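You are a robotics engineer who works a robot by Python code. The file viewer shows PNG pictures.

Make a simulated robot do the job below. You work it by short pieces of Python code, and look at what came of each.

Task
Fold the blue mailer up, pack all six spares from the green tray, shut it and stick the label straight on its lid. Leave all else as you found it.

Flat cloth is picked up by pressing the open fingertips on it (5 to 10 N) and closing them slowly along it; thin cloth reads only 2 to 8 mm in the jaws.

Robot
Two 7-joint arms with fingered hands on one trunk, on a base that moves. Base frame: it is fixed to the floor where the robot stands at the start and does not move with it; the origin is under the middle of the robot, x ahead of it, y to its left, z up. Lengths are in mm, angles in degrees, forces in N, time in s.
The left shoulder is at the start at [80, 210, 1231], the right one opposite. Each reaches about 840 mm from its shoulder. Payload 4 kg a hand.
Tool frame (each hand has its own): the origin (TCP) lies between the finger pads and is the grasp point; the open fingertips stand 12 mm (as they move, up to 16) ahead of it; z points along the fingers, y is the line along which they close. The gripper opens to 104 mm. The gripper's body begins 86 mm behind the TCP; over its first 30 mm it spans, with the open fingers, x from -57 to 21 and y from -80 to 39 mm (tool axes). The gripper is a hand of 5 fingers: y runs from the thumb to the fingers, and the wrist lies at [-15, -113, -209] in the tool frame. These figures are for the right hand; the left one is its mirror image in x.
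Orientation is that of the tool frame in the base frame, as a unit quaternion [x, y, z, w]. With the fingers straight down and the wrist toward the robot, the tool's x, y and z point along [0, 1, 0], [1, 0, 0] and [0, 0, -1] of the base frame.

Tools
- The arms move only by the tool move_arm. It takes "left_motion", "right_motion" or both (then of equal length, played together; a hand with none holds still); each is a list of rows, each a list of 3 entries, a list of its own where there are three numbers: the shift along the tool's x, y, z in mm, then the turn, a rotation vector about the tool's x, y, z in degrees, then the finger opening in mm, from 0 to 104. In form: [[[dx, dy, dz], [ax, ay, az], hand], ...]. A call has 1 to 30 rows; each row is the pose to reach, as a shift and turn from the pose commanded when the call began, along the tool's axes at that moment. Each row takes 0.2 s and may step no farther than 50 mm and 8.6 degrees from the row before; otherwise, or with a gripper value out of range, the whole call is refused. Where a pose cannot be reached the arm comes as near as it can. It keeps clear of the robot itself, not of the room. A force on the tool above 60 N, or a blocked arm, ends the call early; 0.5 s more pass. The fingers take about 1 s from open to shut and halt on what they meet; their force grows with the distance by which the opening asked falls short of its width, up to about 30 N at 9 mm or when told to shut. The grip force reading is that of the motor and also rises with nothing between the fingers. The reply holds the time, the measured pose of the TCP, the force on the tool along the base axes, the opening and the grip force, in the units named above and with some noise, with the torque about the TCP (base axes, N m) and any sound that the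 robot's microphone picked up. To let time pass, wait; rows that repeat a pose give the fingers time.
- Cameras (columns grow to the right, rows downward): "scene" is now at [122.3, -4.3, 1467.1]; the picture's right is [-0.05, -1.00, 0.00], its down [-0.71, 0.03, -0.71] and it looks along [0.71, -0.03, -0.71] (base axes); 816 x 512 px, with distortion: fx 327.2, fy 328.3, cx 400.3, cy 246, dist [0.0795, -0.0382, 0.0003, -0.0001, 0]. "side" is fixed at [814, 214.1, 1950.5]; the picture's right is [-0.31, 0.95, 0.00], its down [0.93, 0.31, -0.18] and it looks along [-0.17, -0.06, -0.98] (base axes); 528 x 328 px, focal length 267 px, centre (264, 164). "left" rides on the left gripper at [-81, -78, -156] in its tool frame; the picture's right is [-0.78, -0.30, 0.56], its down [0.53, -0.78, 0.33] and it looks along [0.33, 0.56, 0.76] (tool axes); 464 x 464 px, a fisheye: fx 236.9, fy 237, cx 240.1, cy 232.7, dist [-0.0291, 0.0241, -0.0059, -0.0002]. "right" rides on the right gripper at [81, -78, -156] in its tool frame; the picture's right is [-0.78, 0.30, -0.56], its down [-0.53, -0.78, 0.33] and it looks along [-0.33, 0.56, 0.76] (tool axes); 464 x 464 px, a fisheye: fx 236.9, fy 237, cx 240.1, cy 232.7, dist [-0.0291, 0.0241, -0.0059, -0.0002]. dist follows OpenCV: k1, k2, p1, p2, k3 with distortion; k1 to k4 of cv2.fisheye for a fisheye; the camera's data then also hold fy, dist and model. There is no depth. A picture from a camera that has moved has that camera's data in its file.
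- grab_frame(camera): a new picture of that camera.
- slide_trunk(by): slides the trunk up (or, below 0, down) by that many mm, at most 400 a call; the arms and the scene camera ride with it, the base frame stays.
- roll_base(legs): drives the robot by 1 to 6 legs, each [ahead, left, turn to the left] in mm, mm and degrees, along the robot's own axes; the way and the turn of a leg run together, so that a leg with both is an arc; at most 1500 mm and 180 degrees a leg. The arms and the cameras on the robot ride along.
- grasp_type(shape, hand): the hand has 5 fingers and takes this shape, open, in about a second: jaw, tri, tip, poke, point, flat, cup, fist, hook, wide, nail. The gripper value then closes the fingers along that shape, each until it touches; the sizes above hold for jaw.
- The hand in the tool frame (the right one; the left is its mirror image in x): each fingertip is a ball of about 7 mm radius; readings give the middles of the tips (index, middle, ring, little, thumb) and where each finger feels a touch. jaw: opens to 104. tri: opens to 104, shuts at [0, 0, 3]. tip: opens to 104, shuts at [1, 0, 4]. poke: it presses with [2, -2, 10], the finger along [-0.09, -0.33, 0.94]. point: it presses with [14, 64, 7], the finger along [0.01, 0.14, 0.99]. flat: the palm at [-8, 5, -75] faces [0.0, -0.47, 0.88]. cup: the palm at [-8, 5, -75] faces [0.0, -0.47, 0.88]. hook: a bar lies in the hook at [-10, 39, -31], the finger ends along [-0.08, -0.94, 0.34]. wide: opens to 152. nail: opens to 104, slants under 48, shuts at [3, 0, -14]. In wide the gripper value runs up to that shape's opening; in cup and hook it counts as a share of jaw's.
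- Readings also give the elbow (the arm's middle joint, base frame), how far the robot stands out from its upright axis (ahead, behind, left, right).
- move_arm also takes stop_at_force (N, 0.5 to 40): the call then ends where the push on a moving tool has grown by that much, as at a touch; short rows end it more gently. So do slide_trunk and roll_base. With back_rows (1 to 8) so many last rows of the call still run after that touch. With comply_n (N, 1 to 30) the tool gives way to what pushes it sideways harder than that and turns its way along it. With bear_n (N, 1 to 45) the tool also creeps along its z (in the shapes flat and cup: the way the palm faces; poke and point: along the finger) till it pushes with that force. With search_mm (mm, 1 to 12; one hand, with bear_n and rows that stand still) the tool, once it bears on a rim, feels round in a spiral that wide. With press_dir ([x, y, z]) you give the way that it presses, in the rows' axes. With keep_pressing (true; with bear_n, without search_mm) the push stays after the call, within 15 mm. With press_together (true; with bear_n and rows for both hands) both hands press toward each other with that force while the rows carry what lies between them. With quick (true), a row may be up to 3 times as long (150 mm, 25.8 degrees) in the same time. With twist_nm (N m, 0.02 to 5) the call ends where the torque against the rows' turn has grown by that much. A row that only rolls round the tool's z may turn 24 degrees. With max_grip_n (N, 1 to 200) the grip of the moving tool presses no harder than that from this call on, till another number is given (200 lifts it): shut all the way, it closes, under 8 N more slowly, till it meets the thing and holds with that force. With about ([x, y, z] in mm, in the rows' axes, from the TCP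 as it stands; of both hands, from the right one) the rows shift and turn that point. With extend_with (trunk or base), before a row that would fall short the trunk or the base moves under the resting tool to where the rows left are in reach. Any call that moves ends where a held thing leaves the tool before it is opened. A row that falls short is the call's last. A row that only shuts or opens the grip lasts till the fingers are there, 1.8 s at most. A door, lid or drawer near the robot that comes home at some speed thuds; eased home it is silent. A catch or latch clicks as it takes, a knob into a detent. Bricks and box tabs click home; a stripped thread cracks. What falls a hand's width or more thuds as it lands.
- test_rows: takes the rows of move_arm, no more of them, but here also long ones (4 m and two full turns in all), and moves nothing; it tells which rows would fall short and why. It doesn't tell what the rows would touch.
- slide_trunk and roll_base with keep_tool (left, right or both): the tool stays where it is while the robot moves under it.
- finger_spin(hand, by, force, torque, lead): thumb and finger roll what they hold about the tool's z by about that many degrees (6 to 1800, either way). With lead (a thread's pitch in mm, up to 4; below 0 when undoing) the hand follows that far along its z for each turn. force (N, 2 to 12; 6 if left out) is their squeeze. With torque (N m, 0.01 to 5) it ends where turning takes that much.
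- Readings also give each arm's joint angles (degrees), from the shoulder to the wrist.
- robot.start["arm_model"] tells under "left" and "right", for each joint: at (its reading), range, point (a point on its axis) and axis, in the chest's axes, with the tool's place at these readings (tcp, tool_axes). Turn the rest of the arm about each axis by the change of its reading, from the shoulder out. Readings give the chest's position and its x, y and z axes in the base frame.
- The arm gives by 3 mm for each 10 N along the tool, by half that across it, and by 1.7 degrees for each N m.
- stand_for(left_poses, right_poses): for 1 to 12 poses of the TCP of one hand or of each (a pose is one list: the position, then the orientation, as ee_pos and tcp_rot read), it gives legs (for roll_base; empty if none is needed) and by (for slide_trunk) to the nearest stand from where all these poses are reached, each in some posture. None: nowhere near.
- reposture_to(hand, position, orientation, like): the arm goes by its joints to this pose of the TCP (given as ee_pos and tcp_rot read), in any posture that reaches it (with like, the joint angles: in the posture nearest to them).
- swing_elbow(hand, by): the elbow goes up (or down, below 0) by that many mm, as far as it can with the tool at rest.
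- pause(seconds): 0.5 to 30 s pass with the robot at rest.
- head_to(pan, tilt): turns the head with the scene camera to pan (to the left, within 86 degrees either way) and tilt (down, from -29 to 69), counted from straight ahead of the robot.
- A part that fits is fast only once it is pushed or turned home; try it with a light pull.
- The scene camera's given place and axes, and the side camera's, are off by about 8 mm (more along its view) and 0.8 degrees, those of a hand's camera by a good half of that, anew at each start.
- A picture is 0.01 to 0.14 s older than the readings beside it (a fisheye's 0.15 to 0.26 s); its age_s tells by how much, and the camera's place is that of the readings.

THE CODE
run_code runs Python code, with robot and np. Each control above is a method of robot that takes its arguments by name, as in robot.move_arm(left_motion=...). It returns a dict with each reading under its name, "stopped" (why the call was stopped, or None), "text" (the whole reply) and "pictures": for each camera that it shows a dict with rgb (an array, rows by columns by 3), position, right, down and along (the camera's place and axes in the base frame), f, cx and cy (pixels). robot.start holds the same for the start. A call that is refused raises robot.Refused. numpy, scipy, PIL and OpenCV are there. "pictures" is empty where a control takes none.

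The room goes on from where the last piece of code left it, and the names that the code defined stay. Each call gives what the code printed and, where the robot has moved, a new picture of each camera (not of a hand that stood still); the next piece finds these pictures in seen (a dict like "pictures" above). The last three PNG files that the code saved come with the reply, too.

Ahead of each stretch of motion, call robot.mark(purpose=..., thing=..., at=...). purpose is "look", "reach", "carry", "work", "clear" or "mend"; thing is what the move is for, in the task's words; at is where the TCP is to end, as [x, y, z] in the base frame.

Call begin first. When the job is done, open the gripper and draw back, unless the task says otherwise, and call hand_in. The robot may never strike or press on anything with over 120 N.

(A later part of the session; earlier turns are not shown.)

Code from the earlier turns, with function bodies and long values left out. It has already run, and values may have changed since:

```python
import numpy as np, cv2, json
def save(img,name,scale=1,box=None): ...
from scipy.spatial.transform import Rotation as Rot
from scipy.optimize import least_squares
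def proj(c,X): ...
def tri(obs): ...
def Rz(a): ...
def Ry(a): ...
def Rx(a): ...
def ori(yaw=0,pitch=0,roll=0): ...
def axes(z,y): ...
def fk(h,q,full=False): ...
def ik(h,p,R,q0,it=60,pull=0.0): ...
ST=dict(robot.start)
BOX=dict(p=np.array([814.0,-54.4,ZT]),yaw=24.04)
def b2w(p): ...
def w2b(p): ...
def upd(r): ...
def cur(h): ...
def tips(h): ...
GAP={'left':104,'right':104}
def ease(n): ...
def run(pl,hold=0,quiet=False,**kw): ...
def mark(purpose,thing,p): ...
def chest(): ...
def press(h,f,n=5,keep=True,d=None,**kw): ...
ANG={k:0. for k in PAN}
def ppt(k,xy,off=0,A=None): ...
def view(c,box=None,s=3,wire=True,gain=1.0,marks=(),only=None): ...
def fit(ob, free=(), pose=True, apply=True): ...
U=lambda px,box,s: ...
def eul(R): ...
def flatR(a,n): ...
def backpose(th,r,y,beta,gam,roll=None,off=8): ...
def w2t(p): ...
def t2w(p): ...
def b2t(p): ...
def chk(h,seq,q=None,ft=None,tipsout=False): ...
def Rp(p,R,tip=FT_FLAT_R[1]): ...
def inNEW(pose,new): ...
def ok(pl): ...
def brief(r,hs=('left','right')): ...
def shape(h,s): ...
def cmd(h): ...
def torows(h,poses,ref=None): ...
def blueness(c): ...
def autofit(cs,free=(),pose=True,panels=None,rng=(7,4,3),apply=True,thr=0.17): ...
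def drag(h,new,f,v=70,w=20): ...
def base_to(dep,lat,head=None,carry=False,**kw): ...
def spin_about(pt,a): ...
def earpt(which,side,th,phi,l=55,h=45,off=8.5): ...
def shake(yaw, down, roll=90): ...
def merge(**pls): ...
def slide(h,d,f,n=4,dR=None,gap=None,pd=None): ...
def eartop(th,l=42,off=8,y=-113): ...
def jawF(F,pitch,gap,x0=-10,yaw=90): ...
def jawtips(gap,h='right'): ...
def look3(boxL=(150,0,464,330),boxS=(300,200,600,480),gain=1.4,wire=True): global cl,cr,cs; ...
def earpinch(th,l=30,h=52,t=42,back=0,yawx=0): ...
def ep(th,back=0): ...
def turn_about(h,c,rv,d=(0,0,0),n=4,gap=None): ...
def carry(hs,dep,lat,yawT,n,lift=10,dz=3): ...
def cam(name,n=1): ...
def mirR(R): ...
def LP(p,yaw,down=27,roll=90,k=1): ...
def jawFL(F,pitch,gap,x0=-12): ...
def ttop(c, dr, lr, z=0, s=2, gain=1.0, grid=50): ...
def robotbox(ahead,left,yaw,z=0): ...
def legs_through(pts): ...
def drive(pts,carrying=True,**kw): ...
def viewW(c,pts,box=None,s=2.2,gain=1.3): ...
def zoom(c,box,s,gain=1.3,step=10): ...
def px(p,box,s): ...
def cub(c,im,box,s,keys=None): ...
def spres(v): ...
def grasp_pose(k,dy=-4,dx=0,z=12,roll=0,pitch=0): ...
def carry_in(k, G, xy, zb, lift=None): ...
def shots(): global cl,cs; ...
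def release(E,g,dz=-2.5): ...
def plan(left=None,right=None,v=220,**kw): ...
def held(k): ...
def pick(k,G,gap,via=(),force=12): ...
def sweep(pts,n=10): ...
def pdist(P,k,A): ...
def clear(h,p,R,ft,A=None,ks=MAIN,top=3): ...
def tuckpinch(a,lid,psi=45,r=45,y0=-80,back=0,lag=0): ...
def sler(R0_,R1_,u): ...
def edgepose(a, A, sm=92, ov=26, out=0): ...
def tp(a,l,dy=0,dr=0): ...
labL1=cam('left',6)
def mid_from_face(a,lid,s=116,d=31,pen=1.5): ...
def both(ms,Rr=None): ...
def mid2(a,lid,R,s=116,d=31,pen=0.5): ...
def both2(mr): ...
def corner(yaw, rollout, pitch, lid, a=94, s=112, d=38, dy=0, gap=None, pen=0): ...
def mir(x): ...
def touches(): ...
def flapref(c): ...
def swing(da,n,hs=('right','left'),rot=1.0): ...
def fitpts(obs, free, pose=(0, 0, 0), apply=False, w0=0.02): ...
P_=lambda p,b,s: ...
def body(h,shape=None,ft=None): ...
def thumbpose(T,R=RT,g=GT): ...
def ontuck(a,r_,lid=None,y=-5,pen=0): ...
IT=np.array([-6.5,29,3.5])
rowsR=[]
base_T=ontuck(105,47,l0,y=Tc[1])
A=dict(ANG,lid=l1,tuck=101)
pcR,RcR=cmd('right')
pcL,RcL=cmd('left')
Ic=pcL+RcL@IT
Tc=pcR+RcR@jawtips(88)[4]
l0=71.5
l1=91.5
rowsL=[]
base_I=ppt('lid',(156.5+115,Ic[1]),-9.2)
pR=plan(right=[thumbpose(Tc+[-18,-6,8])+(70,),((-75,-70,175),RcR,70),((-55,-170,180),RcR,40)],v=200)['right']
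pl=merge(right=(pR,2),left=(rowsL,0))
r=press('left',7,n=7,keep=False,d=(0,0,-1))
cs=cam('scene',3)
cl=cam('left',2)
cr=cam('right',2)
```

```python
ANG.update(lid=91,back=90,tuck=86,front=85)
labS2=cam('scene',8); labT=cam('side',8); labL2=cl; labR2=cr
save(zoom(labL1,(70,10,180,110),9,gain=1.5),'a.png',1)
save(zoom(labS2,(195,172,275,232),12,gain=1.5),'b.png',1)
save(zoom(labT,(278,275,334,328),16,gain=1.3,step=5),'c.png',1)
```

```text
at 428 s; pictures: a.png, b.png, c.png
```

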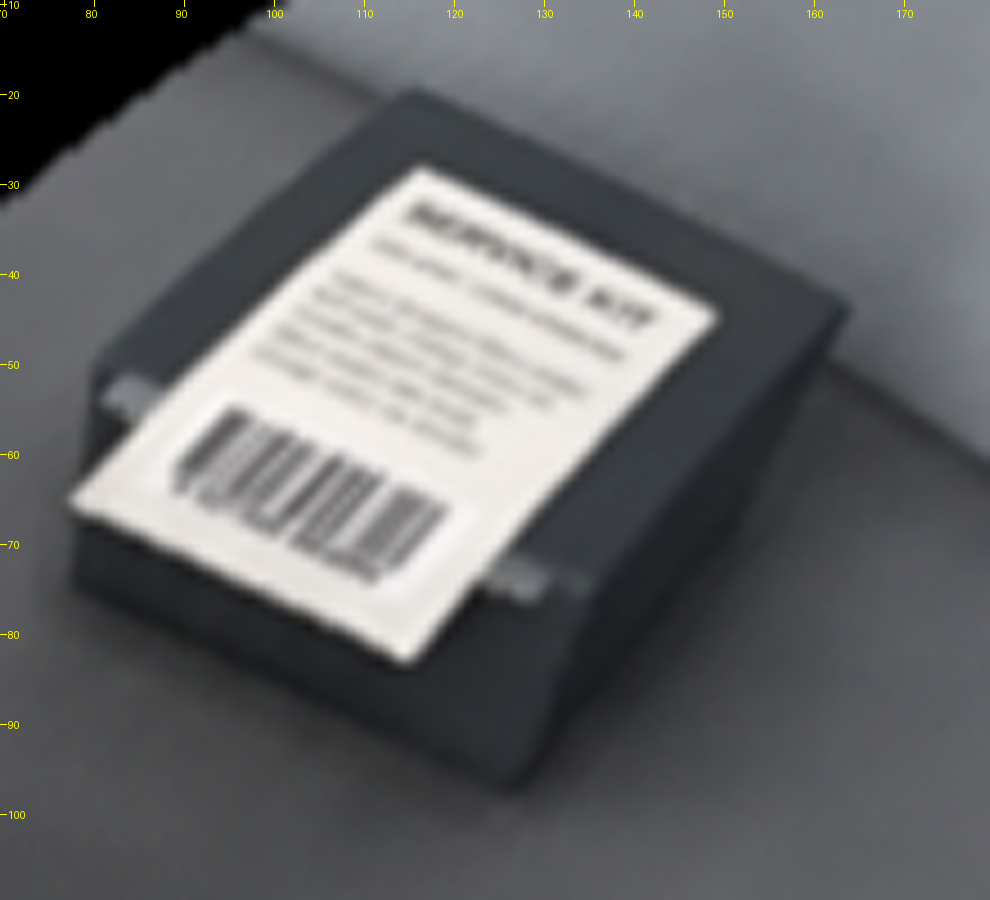

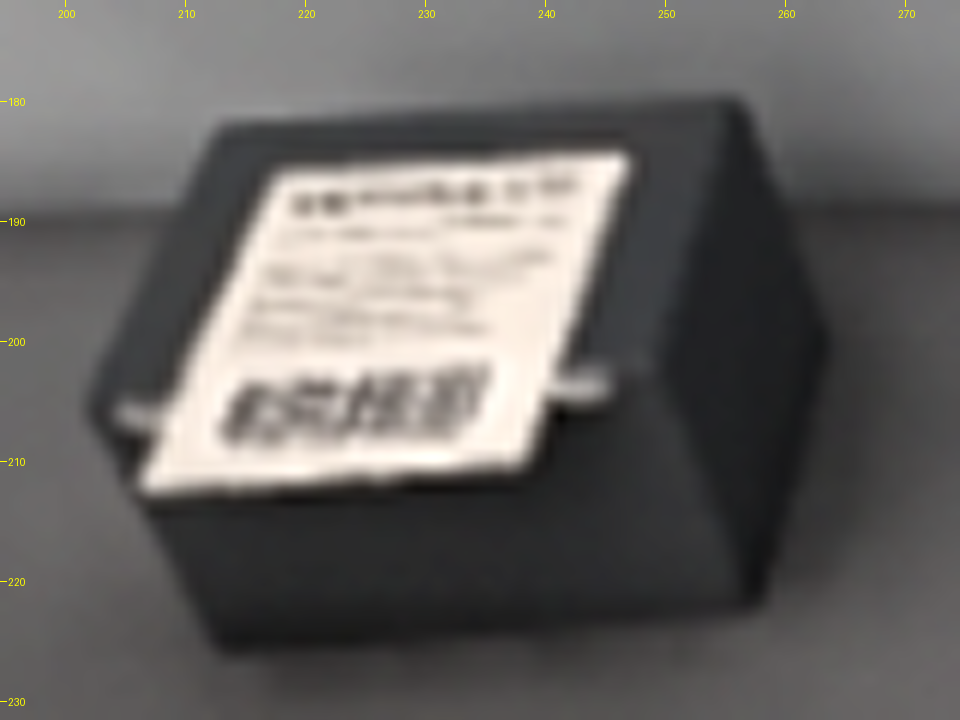

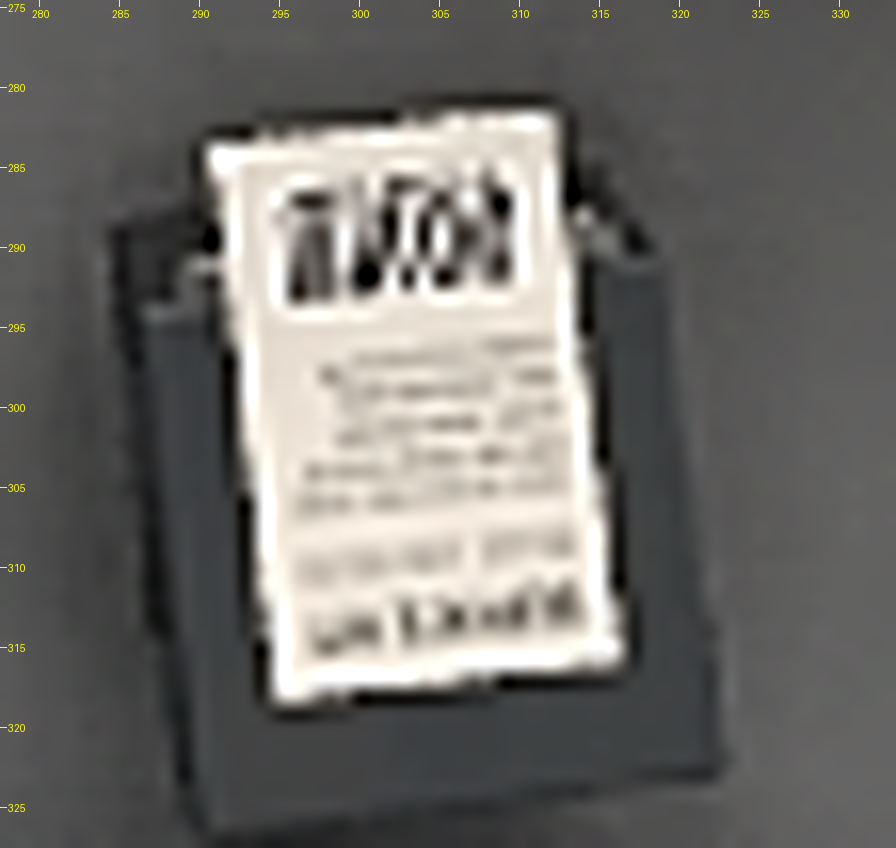

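```python
oL={'fl':(420,165),'fr':(720,318),'nr':(410,662),'nl':(68,500),'Dfl':(410,86),'Dfr':(850,302),'Dnr':(585,595),'Dnl':(95,368),'Bnl':(73,590),'Bnr':(515,795)}
oS={'fl':(275,173),'fr':(630,153),'nr':(527,467),'nl':(138,492),'Dfl':(218,125),'Dfr':(742,95),'Dnr':(655,372),'Dnl':(85,402),'Bnl':(222,657),'Bnr':(765,603),'Bfr':(830,335)}
oT={'nr':(206,144),'nl':(558,110),'fl':(624,662),'fr':(274,706),'Dnr':(143,308),'Dnl':(660,255),'Dfl':(728,775),'Dfr':(200,840),'Bnr':(112,225)}
O=[(labL1,{k:P_(v,(70,10),9) for k,v in oL.items()}),(labS2,{k:P_(v,(195,172),12) for k,v in oS.items()}),(labT,{k:P_(v,(278,275),16) for k,v in oT.items()})]
def model(v):
    x,y,z,yaw,W,L,tilt,DW,d0,d1,zb=v
    R=Rz(yaw); f=lambda a,b,c:np.array([x,y,0])+R@np.array([a,b,0.])+[0,0,c]
    t=np.tan(np.radians(tilt))
    return {'nl':f(0,W/2,z),'nr':f(0,-W/2,z),'fl':f(L,W/2,z+t*L),'fr':f(L,-W/2,z+t*L),'Dnl':f(d0,DW/2,z+t*d0-1),'Dnr':f(d0,-DW/2,z+t*d0-1),'Dfl':f(d1,DW/2,z+t*d1-1),'Dfr':f(d1,-DW/2,z+t*d1-1),'Bnl':f(d0,DW/2,zb),'Bnr':f(d0,-DW/2,zb),'Bfr':f(d1,-DW/2,zb)}
def fitlab(Os,fixzb=True,bias=False):
    def res(v):
        vv=v[:11].copy()
        if fixzb: vv[10]=0
        M=model(vv); o=[]
        for i,(c,ob) in enumerate(Os):
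            for k,u in ob.items(): o+=list(proj(c,b2w(M[k])[None])[0]-u+(v[11+2*i:13+2*i] if bias else 0))
        return np.r_[o,v[11:]*.3]
    v0=np.r_[190,430,65,0,70,110,0,105,25,135,0,np.zeros(2*len(Os))]; s=least_squares(res,v0)
    print(dict(zip('x y z yaw W L tilt DW d0 d1 zb'.split(),s.x[:11].round(1).tolist())),s.x[11:].round(1),'rms',np.sqrt(np.mean(s.fun**2)).round(2)); return s.x
for o in O: fitlab([o])
fitlab(O,bias=True); fitlab(O[:2],fixzb=False); fitlab(O,fixzb=False)
```

```text
{'x': 206.1, 'y': 418.1, 'z': 69.6, 'yaw': 4.8, 'W': 77.3, 'L': 116.2, 'tilt': 0.6, 'DW': 115.5, 'd0': 32.3, 'd1': 140.5, 'zb': 0.0} [0. 0.] rms 0.29
{'x': 199.8, 'y': 422.3, 'z': 72.3, 'yaw': 4.9, 'W': 76.9, 'L': 117.4, 'tilt': -0.1, 'DW': 116.6, 'd0': 34.7, 'd1': 141.9, 'zb': 0.0} [0. 0.] rms 0.27
{'x': 196.9, 'y': 423.1, 'z': 74.2, 'yaw': 5.0, 'W': 78.7, 'L': 116.7, 'tilt': -1.8, 'DW': 117.2, 'd0': 33.2, 'd1': 142.4, 'zb': 0.0} [0. 0.] rms 0.12
{'x': 203.4, 'y': 422.8, 'z': 70.6, 'yaw': 4.7, 'W': 77.6, 'L': 115.4, 'tilt': 0.4, 'DW': 116.3, 'd0': 32.6, 'd1': 139.9, 'zb': -4695.2} [ 2.8  0.5 -0.3  0.2  0.1 -1.6] rms 0.29
{'x': 203.2, 'y': 419.1, 'z': 72.4, 'yaw': 4.5, 'W': 77.0, 'L': 113.8, 'tilt': 1.2, 'DW': 115.3, 'd0': 32.2, 'd1': 137.1, 'zb': 2.4} [0. 0. 0. 0.] rms 0.99
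{'x': 200.9, 'y': 418.7, 'z': 74.3, 'yaw': 4.6, 'W': 76.9, 'L': 113.1, 'tilt': 1.2, 'DW': 114.9, 'd0': 32.3, 'd1': 136.9, 'zb': 4.3} [0. 0. 0. 0. 0. 0.] rms 1.04
at 428 s; pictures: none, as the robot has not moved
```

```python
save(zoom(labS2,(40,265,240,355),5,gain=1.2),'a.png',1)
save(zoom(labT,(276,183,346,253),13,gain=1.1,step=5),'b.png',1)
q=np.float32([[147.5,296],[191,294.5],[196,329],[151,331]])
save(zoom(labS2,(140,290,200,335),16,gain=1.2,step=5),'c.png',1)
```

```text
at 428 s; pictures: a.png, b.png, c.png
```

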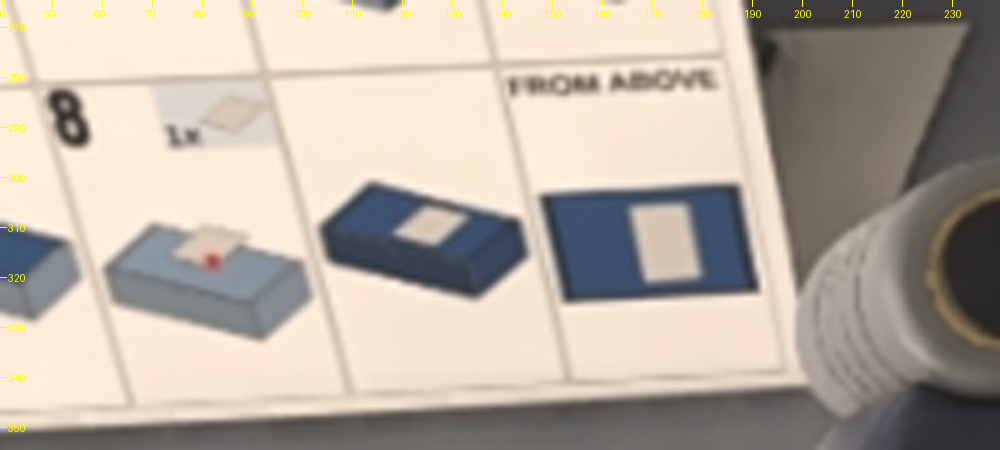

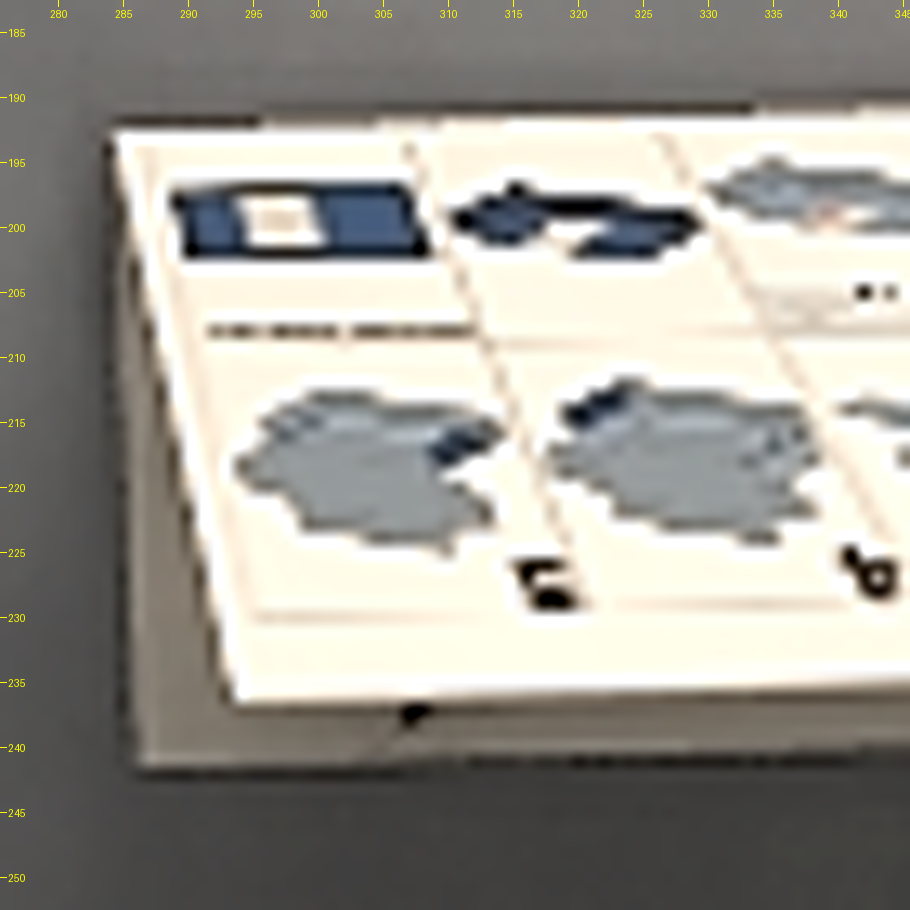

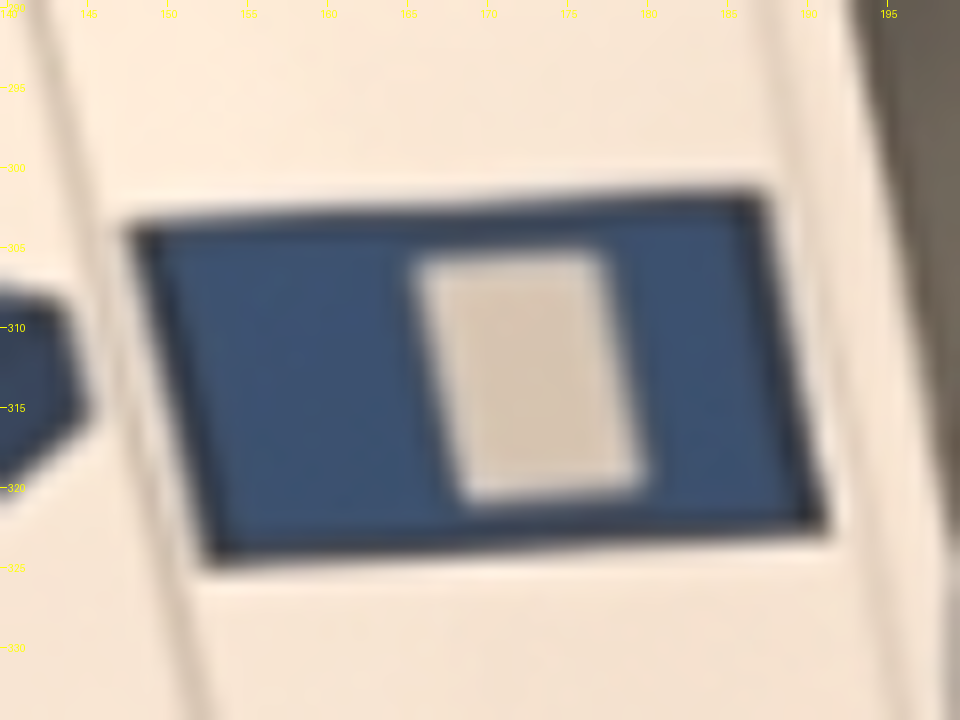

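```python
CARD={}
for nm,a,b in [('fb',(201.5,341.5),(284.3,192.5)),('top',(173,190),(293.5,236.5)),('bb',(233.3,269),(286,241.5))]:
    X,e=tri([(labS2,np.array(a)),(labT,np.array(b))]); CARD[nm]=w2b(X); print(nm,w2b(X).round(0),np.round(e,1))
LN=np.array([202.5,420.5,71.5]); LY=4.7; LW=77; LL=116
def labpinch(N,yaw,psi,tau,dep=16,y0=-16,back=0):
    # left hand on the label whose near-edge middle is N (label frame: x along the label)
    s,c=np.sin(np.radians(psi)),np.cos(np.radians(psi))
    R=Rz(yaw)@Ry(tau)@axes((c,s,0),(0,0,1)); p=N+Rz(yaw)@np.array([dep,y0,0.])-R[:,2]*(3+back)
    return p,R
def carddist(P,r):
    out=[]
    for a,b in (('fb','top'),('top','bb'),('fb','bb')):
        A_,B_=CARD[a],CARD[b]; d=B_-A_; t=np.clip((P-A_)@d/(d@d),0,1); out.append(np.linalg.norm(P-A_-t*d)-r)
    return min(out)
def ikat(h,p,R,q=None,dz=0,dx=0,dy=0):
    cp,A=chest(); cp=cp+[0,0,dz]+A[:,0]*dx+A[:,1]*dy; q=ST[h+'_joint angles'] if q is None else q
    q,ep,er=ik(h,A.T@(b2w(p)-cp),A.T@Rz(BOX['yaw'])@R,q,it=100,pull=.3); pp=fk(h,q,True)[2]
    return q,ep,er,w2b(cp+A@pp[3]),w2b(cp+A@pp[5])
for psi in (25,30,35):
  for tau in (33,38):
    p,R=labpinch(LN,LY,psi,tau)
    for dz,dx in ((-110,0),(-30,40),(-70,40)):
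        q,ep,er,el,wr=ikat('left',p,R,dz=dz,dx=dx)
        fa=min(carddist(el+(wr-el)*t,42) for t in np.linspace(0,1,9))
        print(psi,tau,dz,dx,q.round(0).astype(int).tolist(),round(ep),'el',el.round(0),'wr',wr.round(0),'card: wrist',round(carddist(wr,56)),'forearm',round(fa))
```

```text
fb [-131.  376.   12.] [0.3 0.1]
top [ 22. 380. 261.] [0.4 0.2]
bb [ 61. 377.   7.] [0.2 0.1]
25 33 -110 0 [7, 55, 13, 33, 42, 14, -66] 0 el [-294.  240.   78.] wr [ -2. 311.  85.] card: wrist 28 forearm 42
25 33 -30 40 [23, 47, -34, 36, 76, 29, -64] 0 el [-299.  307.  129.] wr [ -2. 311.  85.] card: wrist 28 forearm 25
25 33 -70 40 [11, 44, 2, 44, 56, 16, -71] 0 el [-296.  253.   76.] wr [ -2. 311.  85.] card: wrist 28 forearm 40
25 38 -110 0 [-2, 59, 42, 36, 10, 6, -60] 0 el [-277.  196.  101.] wr [  0. 312. 104.] card: wrist 25 forearm 39
25 38 -30 40 [8, 44, 9, 39, 48, 14, -69] 0 el [-292.  241.  119.] wr [  0. 312. 104.] card: wrist 25 forearm 39
25 38 -70 40 [-3, 48, 35, 47, 21, 4, -62] 0 el [-276.  195.   93.] wr [  0. 312. 104.] card: wrist 25 forearm 39
30 33 -110 0 [2, 57, 26, 30, 27, 19, -65] 0 el [-284.  215.   89.] wr [  6. 295.  81.] card: wrist 38 forearm 52
30 33 -30 40 [15, 46, -16, 32, 63, 30, -66] 0 el [-291.  273.  125.] wr [  6. 295.  81.] card: wrist 38 forearm 47
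30 33 -70 40 [3, 46, 17, 41, 40, 19, -69] 0 el [-285.  221.   83.] wr [  6. 295.  81.] card: wrist 38 forearm 52
30 38 -110 0 [-5, 62, 53, 33, -1, 12, -61] 0 el [-269.  179.  117.] wr [  8. 295. 100.] card: wrist 36 forearm 50
30 38 -30 40 [2, 47, 24, 36, 33, 18, -67] 0 el [-281.  214.  128.] wr [  8. 295. 100.] card: wrist 36 forearm 50
30 38 -70 40 [-7, 51, 45, 44, 10, 10, -61] 0 el [-268.  174.  106.] wr [  8. 295. 100.] card: wrist 36 forearm 50
35 33 -110 0 [-1, 60, 38, 25, 15, 26, -66] 0 el [-274.  199.  105.] wr [ 15. 279.  76.] card: wrist 49 forearm 63
35 33 -30 40 [7, 48, 1, 28, 48, 34, -66] 0 el [-279.  242.  131.] wr [ 15. 279.  76.] card: wrist 49 forearm 63
35 33 -70 40 [-3, 49, 30, 38, 26, 24, -67] 0 el [-274.  197.   95.] wr [ 15. 279.  76.] card: wrist 49 forearm 63
35 38 -110 0 [-6, 66, 63, 28, -11, 19, -65] 0 el [-261.  170.  134.] wr [ 16. 279.  94.] card: wrist 48 forearm 62
35 38 -30 40 [-3, 50, 36, 32, 20, 24, -66] 0 el [-269.  194.  141.] wr [ 16. 279.  94.] card: wrist 48 forearm 62
35 38 -70 40 [-10, 54, 55, 41, -1, 16, -62] 0 el [-258.  158.  122.] wr [ 16. 279.  94.] card: wrist 48 forearm 62
at 428 s; pictures: none, as the robot has not moved
```

```python
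PSI,TAU=28,34
pG,RG=labpinch(LN,LY,PSI,TAU); ax=Rz(LY)@np.array([1.,0,0])
pPre=pG-ax*42+[0,-8,0]
pcL,RcL=cur('left'); GAP['left']=45.5
print(np.degrees(np.linalg.norm(Rot.from_matrix(RcL.T@RG).as_rotvec())))
WL=[(pcL+[0,6,42],sler(RcL,RG,.08),45,150),((50,235,175),sler(RcL,RG,.6),40),(pPre+[0,0,110],RG,36)]
pL=plan(left=WL,v=220,w=40)['left']
RPR=Ry(-18)@ori(88,22,0)
pRs=np.array([35,-135,250.])
pR=plan(right=[(pRs,RPR,8)],v=200,w=38,n=len(pL)-1)['right']
pl=merge(left=(pL,0),right=(pR,1)); print(ok(pl),len(pL))
q=ST['left_joint angles']
for i,(p,R,g) in enumerate(pL):
    q,ep,er,el,wr=ikat('left',p,R,q)
    hb=min(carddist(p+R@x,r_) for x,r_,_ in body('left',ft=jawtips(g,'left')))
    print(i,p.round(0),q.round(0).astype(int).tolist(),round(ep),'el',el.round(0),'card hand',round(hb),'forearm',round(min(carddist(el+(wr-el)*t,42) for t in np.linspace(0,1,9))),clear('left',p,R,jawtips(g,'left'),top=1))
chk('right',[pR[0][:2],pR[-1][:2],(np.array([42,-20,86.]),RPR)],ft=jawtips(5),tipsout=True)
print(clear('right',pRs-[0,0,110],RPR,jawtips(8)))
```

```text
72.79966984062042
True 13
0 [-40. 120.  88.] [-1, 10, 4, 100, 43, -54, -80] 0 el [-492.  218.   78.] card hand 174 forearm 187 [(7, 'outL', 'thumb')]
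1 [-36. 127. 108.] [-1, 11, 4, 103, 40, -52, -75] 0 el [-491.  218.   78.] card hand 183 forearm 197 [(20, 'outL', 'thumb')]
2 [-25. 142. 125.] [-1, 11, 4, 104, 37, -48, -70] 0 el [-489.  217.   78.] card hand 179 forearm 200 [(40, 'outL', 'thumb')]
3 [ -8. 163. 137.] [-1, 12, 5, 103, 33, -42, -66] 0 el [-485.  217.   79.] card hand 167 forearm 195 [(61, 'outL', 'thumb')]
4 [ 10. 185. 149.] [-2, 13, 6, 101, 27, -36, -59] 0 el [-479.  215.   80.] card hand 155 forearm 189 [(83, 'outL', 'thumb')]
5 [ 27. 207. 160.] [-4, 15, 8, 99, 20, -31, -51] 0 el [-469.  212.   82.] card hand 139 forearm 183 [(94, 'front', 'cam')]
6 [ 46. 231. 170.] [-7, 18, 12, 95, 10, -26, -41] 0 el [-455.  207.   85.] card hand 121 forearm 172 [(81, 'front', 'cam')]
7 [ 68. 258. 176.] [-9, 21, 16, 90, 3, -21, -34] 0 el [-437.  199.   91.] card hand 98 forearm 154 [(73, 'front', 'cam')]
8 [ 93. 289. 178.] [-10, 26, 22, 83, -3, -16, -30] 0 el [-413.  190.  100.] card hand 71 forearm 128 [(75, 'outL', 'cam')]
9 [119. 321. 179.] [-12, 33, 29, 75, -10, -11, -27] 0 el [-385.  178.  115.] card hand 45 forearm 102 [(83, 'outL', 'cam')]
10 [144. 353. 181.] [-14, 40, 39, 65, -17, -4, -26] 0 el [-352.  163.  139.] card hand 23 forearm 76 [(95, 'outL', 'cam')]
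11 [164. 379. 182.] [-13, 48, 48, 57, -22, 3, -28] 0 el [-323.  153.  166.] card hand 15 forearm 58 [(106, 'outL', 'cam')]
12 [176. 393. 183.] [-12, 52, 53, 51, -23, 7, -31] 0 el [-306.  152.  184.] card hand 11 forearm 49 [(113, 'outL', 'cam')]
0 [50, 26, -37, 97, 80, -61, -61] err 0 0 elb [-468. -297.   99.] wr [-211. -331.  252.] low 166 thumb
    tips [[-47.0, -157.0, 188.0], [-36.0, -169.0, 190.0], [-27.0, -182.0, 195.0], [-23.0, -197.0, 207.0], [-53.0, -173.0, 175.0]]
1 [26, 75, -40, 43, 99, -88, -87] err 0 0 elb [-282. -338.  285.] wr [  -4. -319.  397.] low 235 thumb
    tips [[30.0, -125.0, 248.0], [46.0, -125.0, 253.0], [60.0, -126.0, 262.0], [70.0, -130.0, 278.0], [37.0, -144.0, 244.0]]
2 [12, 60, -41, 38, 94, -70, -99] err 0 0 elb [-289. -270.  214.] wr [   3. -204.  233.] low 71 thumb
    tips [[37.0, -10.0, 84.0], [53.0, -10.0, 89.0], [67.0, -11.0, 98.0], [77.0, -15.0, 114.0], [44.0, -29.0, 80.0]]
[(51, 'outR', 'thumb'), (53, 'inR', 'thumb'), (55, 'dustR', 'thumb')]
at 428 s; pictures: scene, side
```

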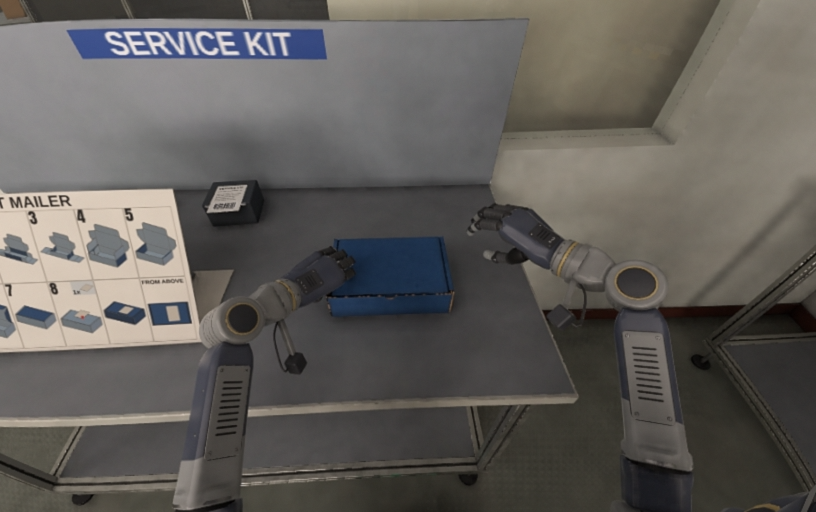

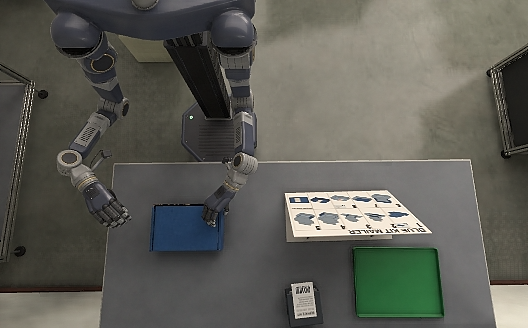

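```python
PSI,TAU=32,34
pG,RG=labpinch(LN,LY,PSI,TAU,y0=-18)
pPre=pG+[-34,-30,0]
for nm,p in (('grasp',pG),('pre',pPre),('pre+',pPre+[0,0,110])):
    B=body('left',ft=jawtips(36,'left')); d=[(round(carddist(p+RG@x,r_)),n) for x,r_,n in B]; low=min((round((p+RG@x)[2]-r_),n) for x,r_,n in B)
    print(nm,p.round(0),min(d),low,(p+jawtips(36,'left')@RG.T).round(0).tolist())
print(ikat('left',pG,RG,dz=-110))
WL=[(pcL+[0,6,42],sler(RcL,RG,.08),45,150),((50,215,175),sler(RcL,RG,.6),40),(pPre+[0,0,110],RG,36)]
pL=plan(left=WL,v=220,w=40)['left']
pR=plan(right=[(pRs,RPR,8)],v=200,w=38,n=len(pL)-1)['right']
pl=merge(left=(pL,0),right=(pR,1)); print(ok(pl),len(pL))
print([round(min(carddist(p+R@x,r_) for x,r_,_ in body('left',ft=jawtips(g,'left')))) for p,R,g in pL])
```

```text
grasp [218. 402.  73.] (23, 'cuff') (27, 'wrist') [[237.0, 401.0, 90.0], [229.0, 415.0, 95.0], [219.0, 425.0, 103.0], [202.0, 429.0, 114.0], [205.0, 402.0, 50.0]]
pre [184. 372.  73.] (31, 'palm') (27, 'wrist') [[203.0, 371.0, 90.0], [195.0, 385.0, 95.0], [185.0, 395.0, 103.0], [168.0, 399.0, 114.0], [171.0, 372.0, 50.0]]
pre+ [184. 372. 183.] (42, 'cuff') (137, 'wrist') [[203.0, 371.0, 200.0], [195.0, 385.0, 205.0], [185.0, 395.0, 213.0], [168.0, 399.0, 224.0], [171.0, 372.0, 160.0]]
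(array([ -1.4,  59.3,  37.7,  29. ,  15.8,  20. , -65.2]), np.float64(0.0007999711725192932), np.float64(0.00012978210959052833), array([-277.2,  198.1,  100.3]), array([  9.6, 286.5,  82.6]))
True 13
[174, 185, 184, 176, 168, 157, 140, 117, 96, 71, 51, 42, 42]
at 428 s; pictures: scene, side
```

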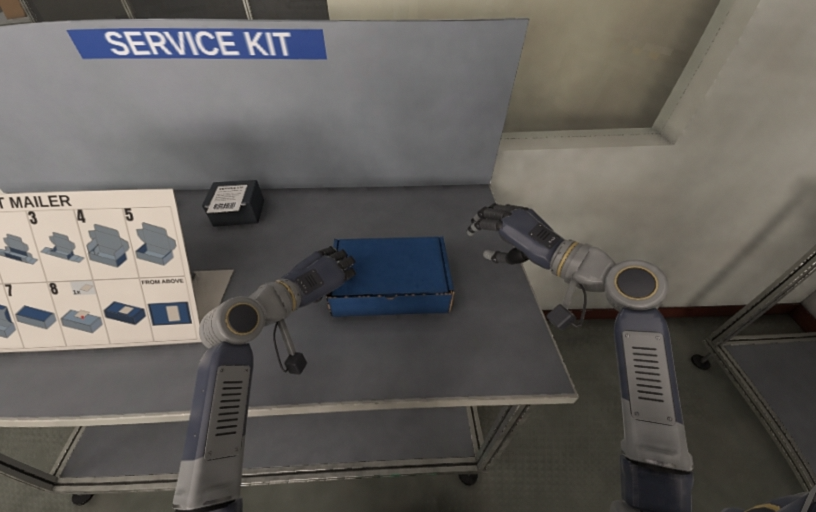

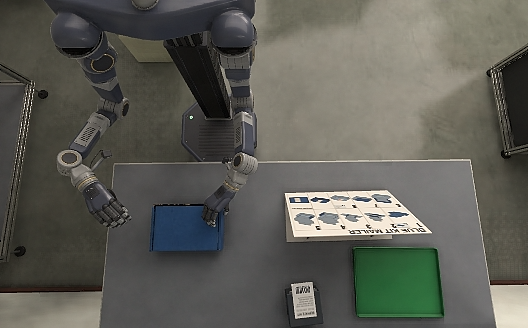

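```python
mark('reach','label',pG)
r=run(pl,hold=1)
cs=cam('scene',4); cl=cam('left',4); cr=cam('right',3); labL3=cl; labS3=cs
def labwire(c,N=None,yaw=None):
    M=model([*(LN if N is None else N),LY if yaw is None else yaw,LW,LL,0,115.5,32.5,140,0])
    E=[('nl','nr'),('nr','fr'),('fr','fl'),('fl','nl'),('Dnl','Dnr'),('Dnr','Dfr'),('Dnr','Bnr'),('Bnr','Bnl'),('Bnr','Bfr')]
    return np.array([b2w(M[a]+(M[b]-M[a])*t) for a,b in E for t in np.linspace(0,1,14)])
save(viewW(cl,labwire(cl),(130,200,400,440),3.6,1.3),'a.png',1)
save(view(cs,(290,190,490,350),5,gain=1.4),'b.png',1)
```

```text
t 431.6 stopped: None
  left p [181.7 373.5 182.5] eul [ 5. 56. 32.] F [-0.1 -0.2 -0.1]  gap 36.7 grip 0.0 q [-20, 61, 74, 48, -45, 16, -31]
  right p [  35.6 -134.7  250.1] eul [ 95.  21. -20.] F [-0.2  1.   0.9]  gap 8.0 grip 0.1 q [26, 74, -38, 46, 97, -88, -86]
at 432 s; pictures: scene, right, left, side, a.png, b.png
```

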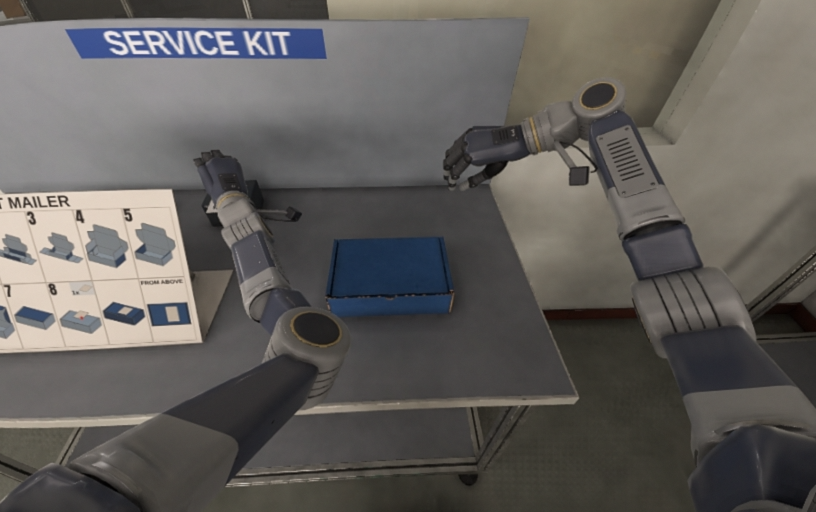

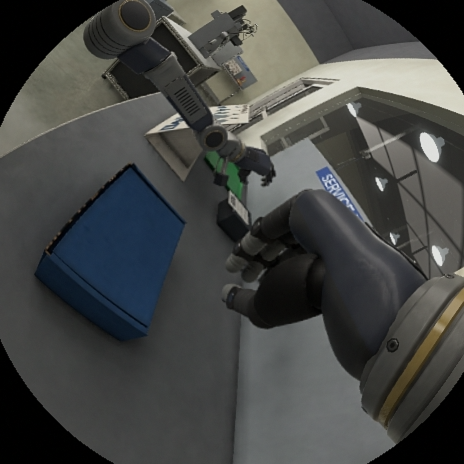

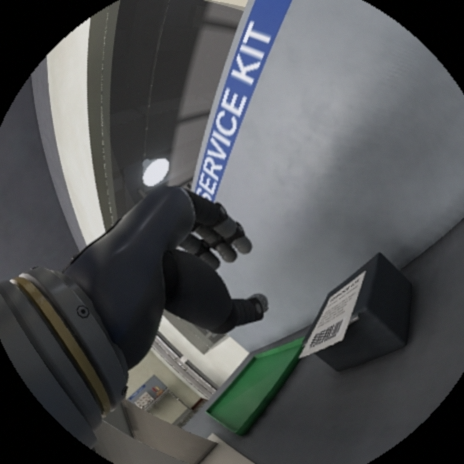

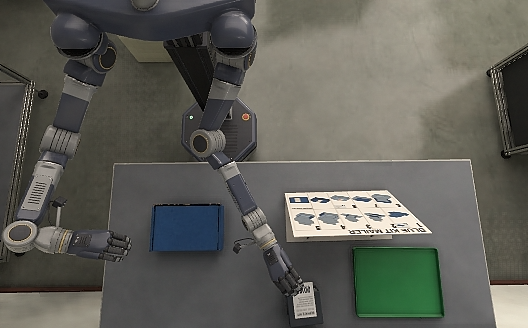

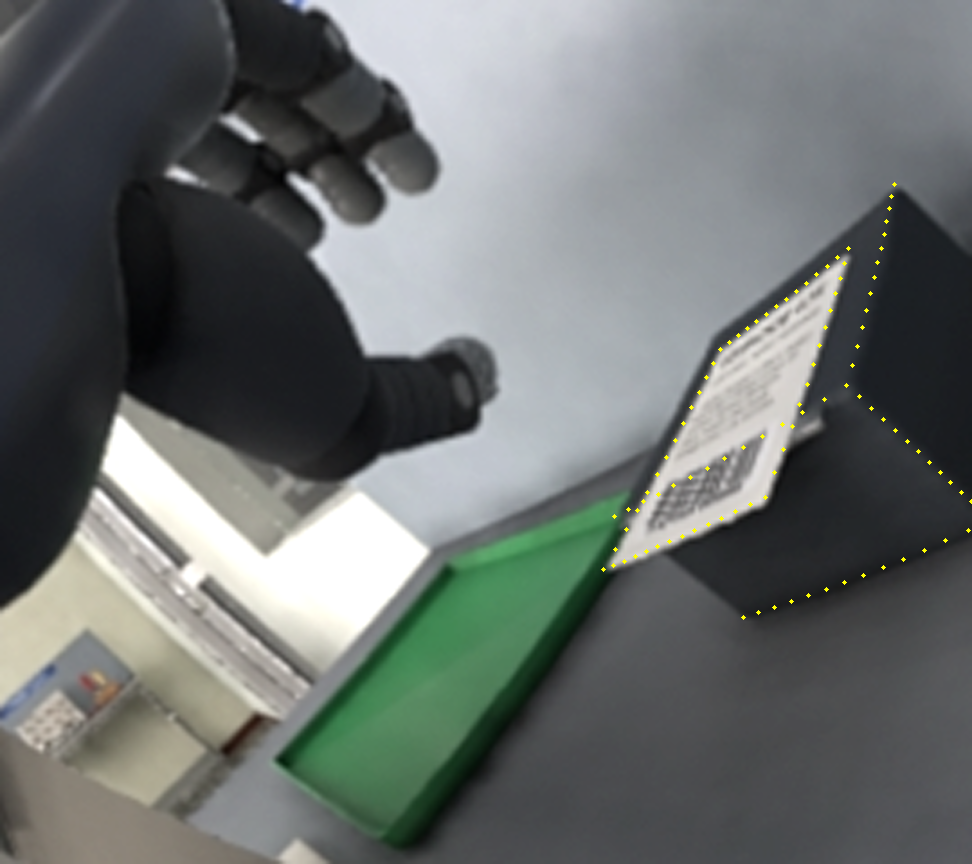

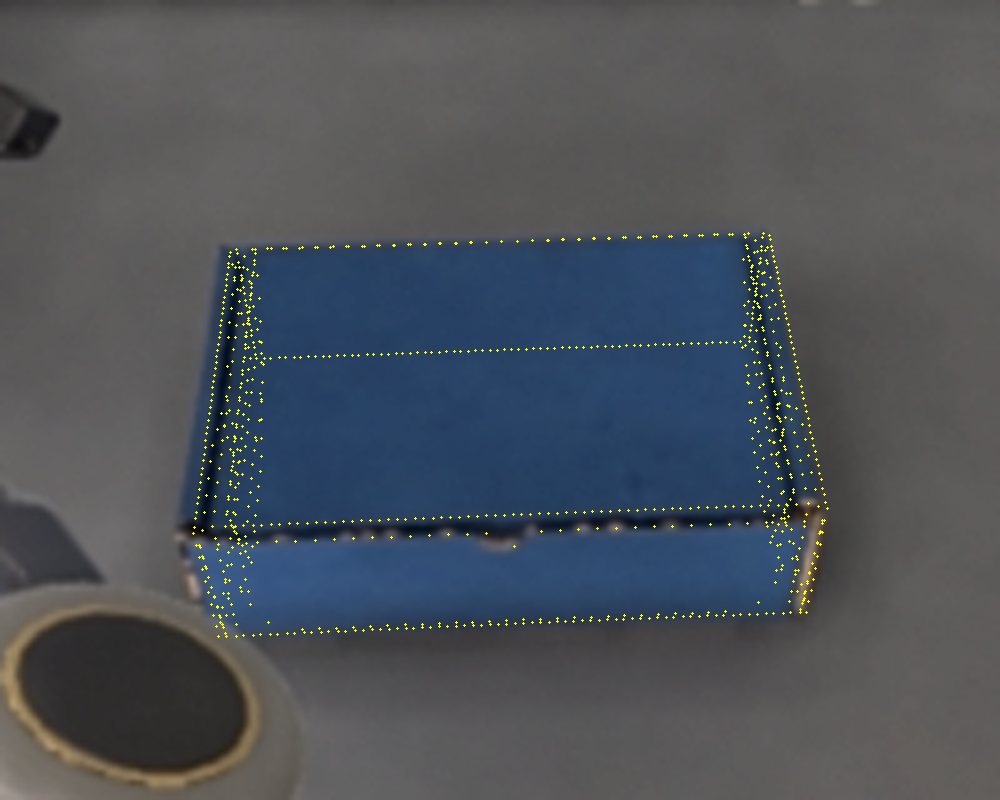

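```python
el=w2b(ST['left_elbow']); p,R=cur('left'); wr=p+R@np.array([15,-113,-209.]); print(el,wr,w2b(ST['right_elbow']))
print(min(np.linalg.norm(el+(wr-el)*t-[0,0,110]-np.array(c_)) for t in np.linspace(0,1,20) for c_ in [(-88,128,75),(-40,128,75),(0,128,75)]))
r=upd(robot.slide_trunk(by=-110)); brief(r)
cl=cam('left',4); cs=cam('scene',3)
save(viewW(cl,labwire(cl),(160,150,380,370),4.5,1.5),'a.png',1)
print(tips('left').round(0),w2b(ST['left_elbow']))
```

```text
[-287.9  111.3  226.9] [-26.1 257.8 192.6] [-284.5 -340.7  278. ]
85.71022784208773
t 433.5 stopped: None
  left p [182.  373.   72.2] eul [ 5. 56. 32.] F [-0.2 -0.7  0.1]  gap 36.7 grip 0.1 q [-19, 61, 73, 48, -42, 15, -32]
  right p [  34.9 -134.5  141.6] eul [ 95.  21. -20.] F [0.7 0.2 0.5]  gap 8.0 grip 0.1 q [26, 74, -39, 46, 98, -88, -86]
[[202. 372.  89.]
 [194. 386.  95.]
 [183. 396. 102.]
 [168. 402. 114.]
 [170. 374.  49.]] [-289.7  109.6  114.3]
at 434 s; pictures: scene, right, left, side, a.png
```

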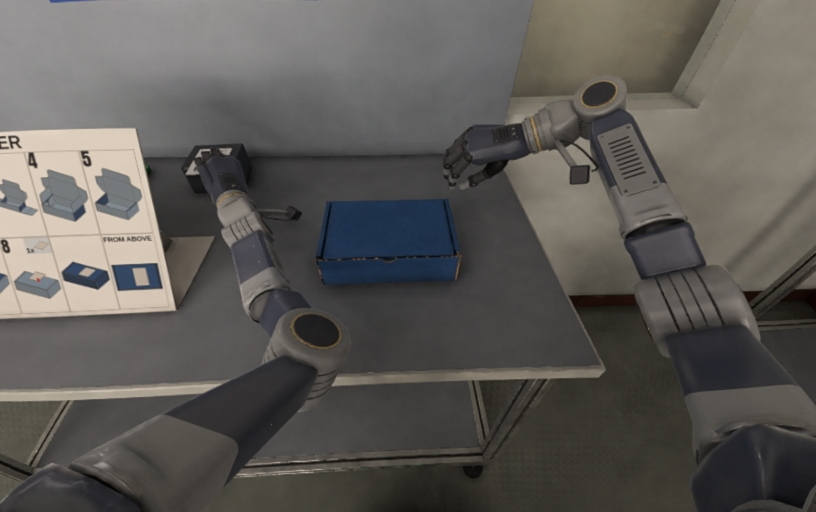

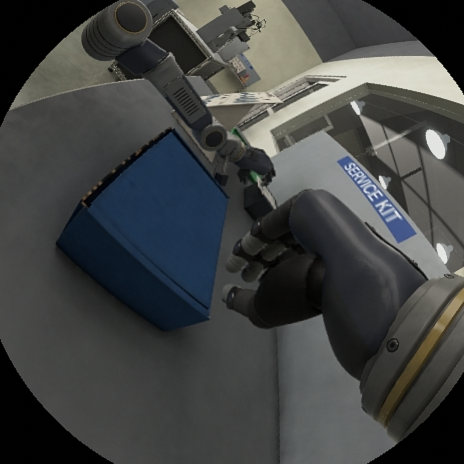

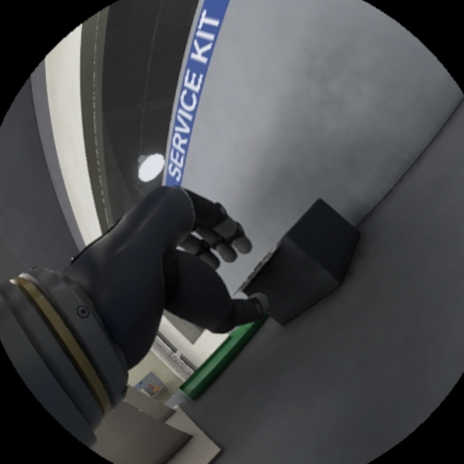

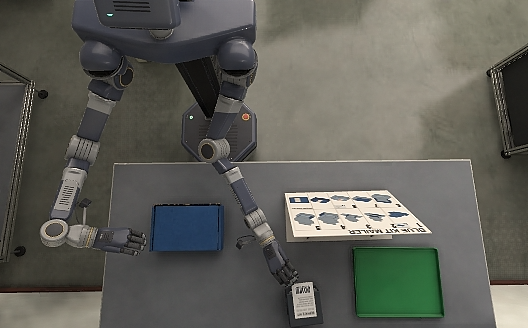

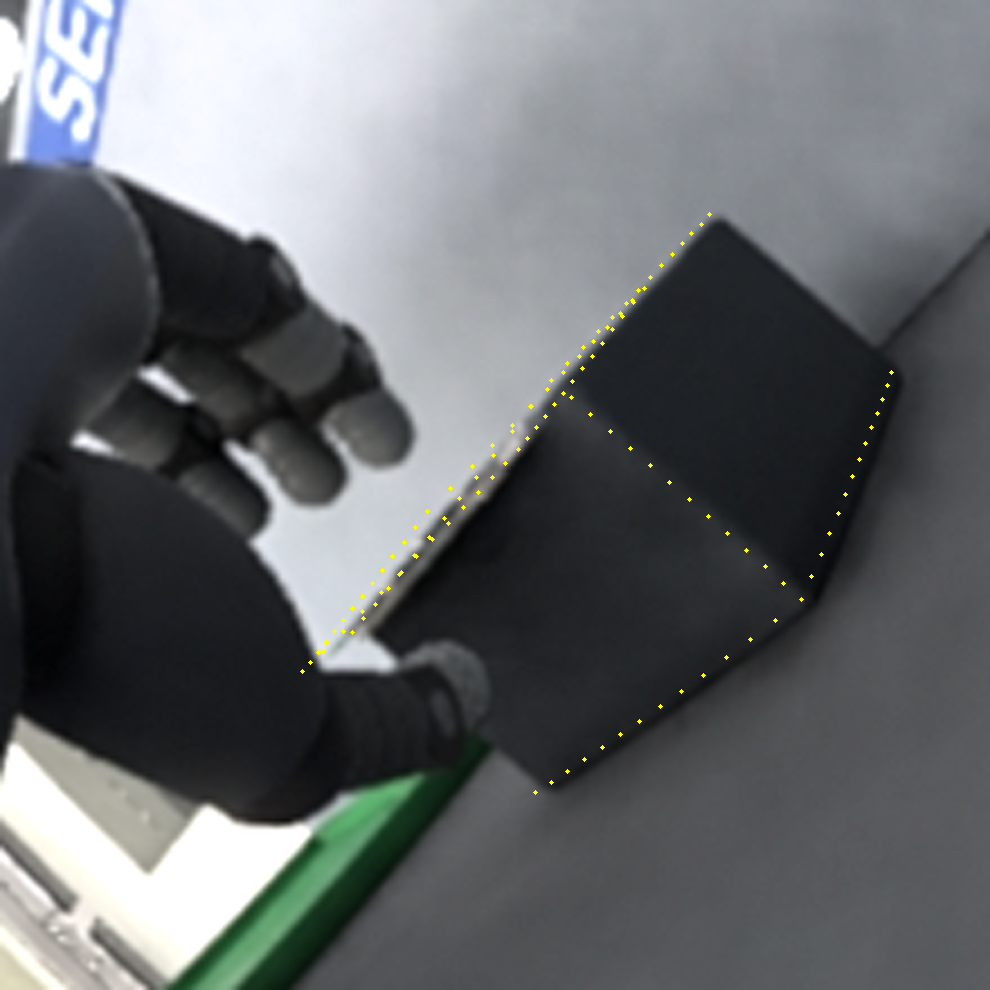

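```python
bx=(160,150,380,370); p,R=cur('left'); T=p+jawtips(36.5,'left')@R.T
for nm,t,u in (('index',T[0],(378,428)),('middle',T[1],(312,470)),('thumb',T[4],(447,682))):
    print(nm,(proj(cl,b2w(t)[None])[0]-P_(u,bx,4.5)).round(1))
o4={'Dfr':P_((720,214),bx,4.5),'Bfr':P_((905,378),bx,4.5),'Bnr':P_((818,600),bx,4.5),'Bnl':P_((555,795),bx,4.5),'Dnl':P_((368,633),bx,4.5)}
b3=(130,200,400,440)
o3={'fr':P_((850,254),b3,3.6),'nr':P_((765,504),b3,3.6),'nl':P_((610,570),b3,3.6),'fl':P_((720,352),b3,3.6),'Dfr':P_((900,186),b3,3.6),'Bnl':P_((752,622),b3,3.6)}
M=model([*LN,LY,LW,LL,0,115.5,32.5,140,0])
def rs(v):
    o=[]
    for c,ob in ((cl,o4),(labL3,o3)):
        for k,u in ob.items(): o+=list(proj(c,b2w(M[k]+v)[None])[0]-u)
    return o
s=least_squares(rs,np.zeros(3)); print(s.x.round(1),np.round(s.fun,1))
```

```text
index [-3.1  0.9]
middle [-3.2  1.6]
thumb [-5.3  2.5]
[ 1.5  0.1 -3.1] [-0.2  1.2 -1.1 -0.3 -1.   0.9 -2.1  0.1 -1.1  0.8  1.3 -0.8  2.5 -1.3  0.5  0.3  1.7 -0.3 -0.1  0.4 -0.8 -1. ]
at 434 s; pictures: none, as the robot has not moved
```

```python
pG,RG=labpinch(LN+[0.5,0,0],LY,PSI,TAU,y0=-18)
pl=plan(left=[(pG,RG,30)],v=90); pl['left']+= [(pG,RG,0.)]
print(ok(pl),len(pl['left']))
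r=run(pl,hold=3,max_grip_n=9)
cl=cam('left',4); cs=cam('scene',3); ct=cam('side',4)
save(viewW(cl,labwire(cl),(160,150,380,370),4.5,1.7),'a.png',1)
save(zoom(ct,(268,265,334,328),14,gain=1.3,step=5),'b.png',1)
print(tips('left').round(0),r.get('left_touch'))
```

```text
True 5
t 436.5 stopped: None
  left p [218.7 401.3  76.1] eul [ 4. 56. 32.] F [-0.3 -0.6  3.5] ('meanF', array([-0.8, -0.4,  2.1])) gap 0.4 grip 8.6 q [-8, 66, 74, 31, -42, 21, -39]
  | left_touch: [[-7.3, 4.8, 6.1], [9.5, 2.1, 7.1], -, -, [1.4, -0.6, -3.4]]
[[230. 399.  81.]
 [219. 413.  83.]
 [205. 424.  86.]
 [192. 429.  97.]
 [217. 403.  70.]] [[-7.3, 4.8, 6.1], [9.5, 2.1, 7.1], None, None, [1.4, -0.6, -3.4]]
at 437 s; pictures: scene, left, side, a.png, b.png
```

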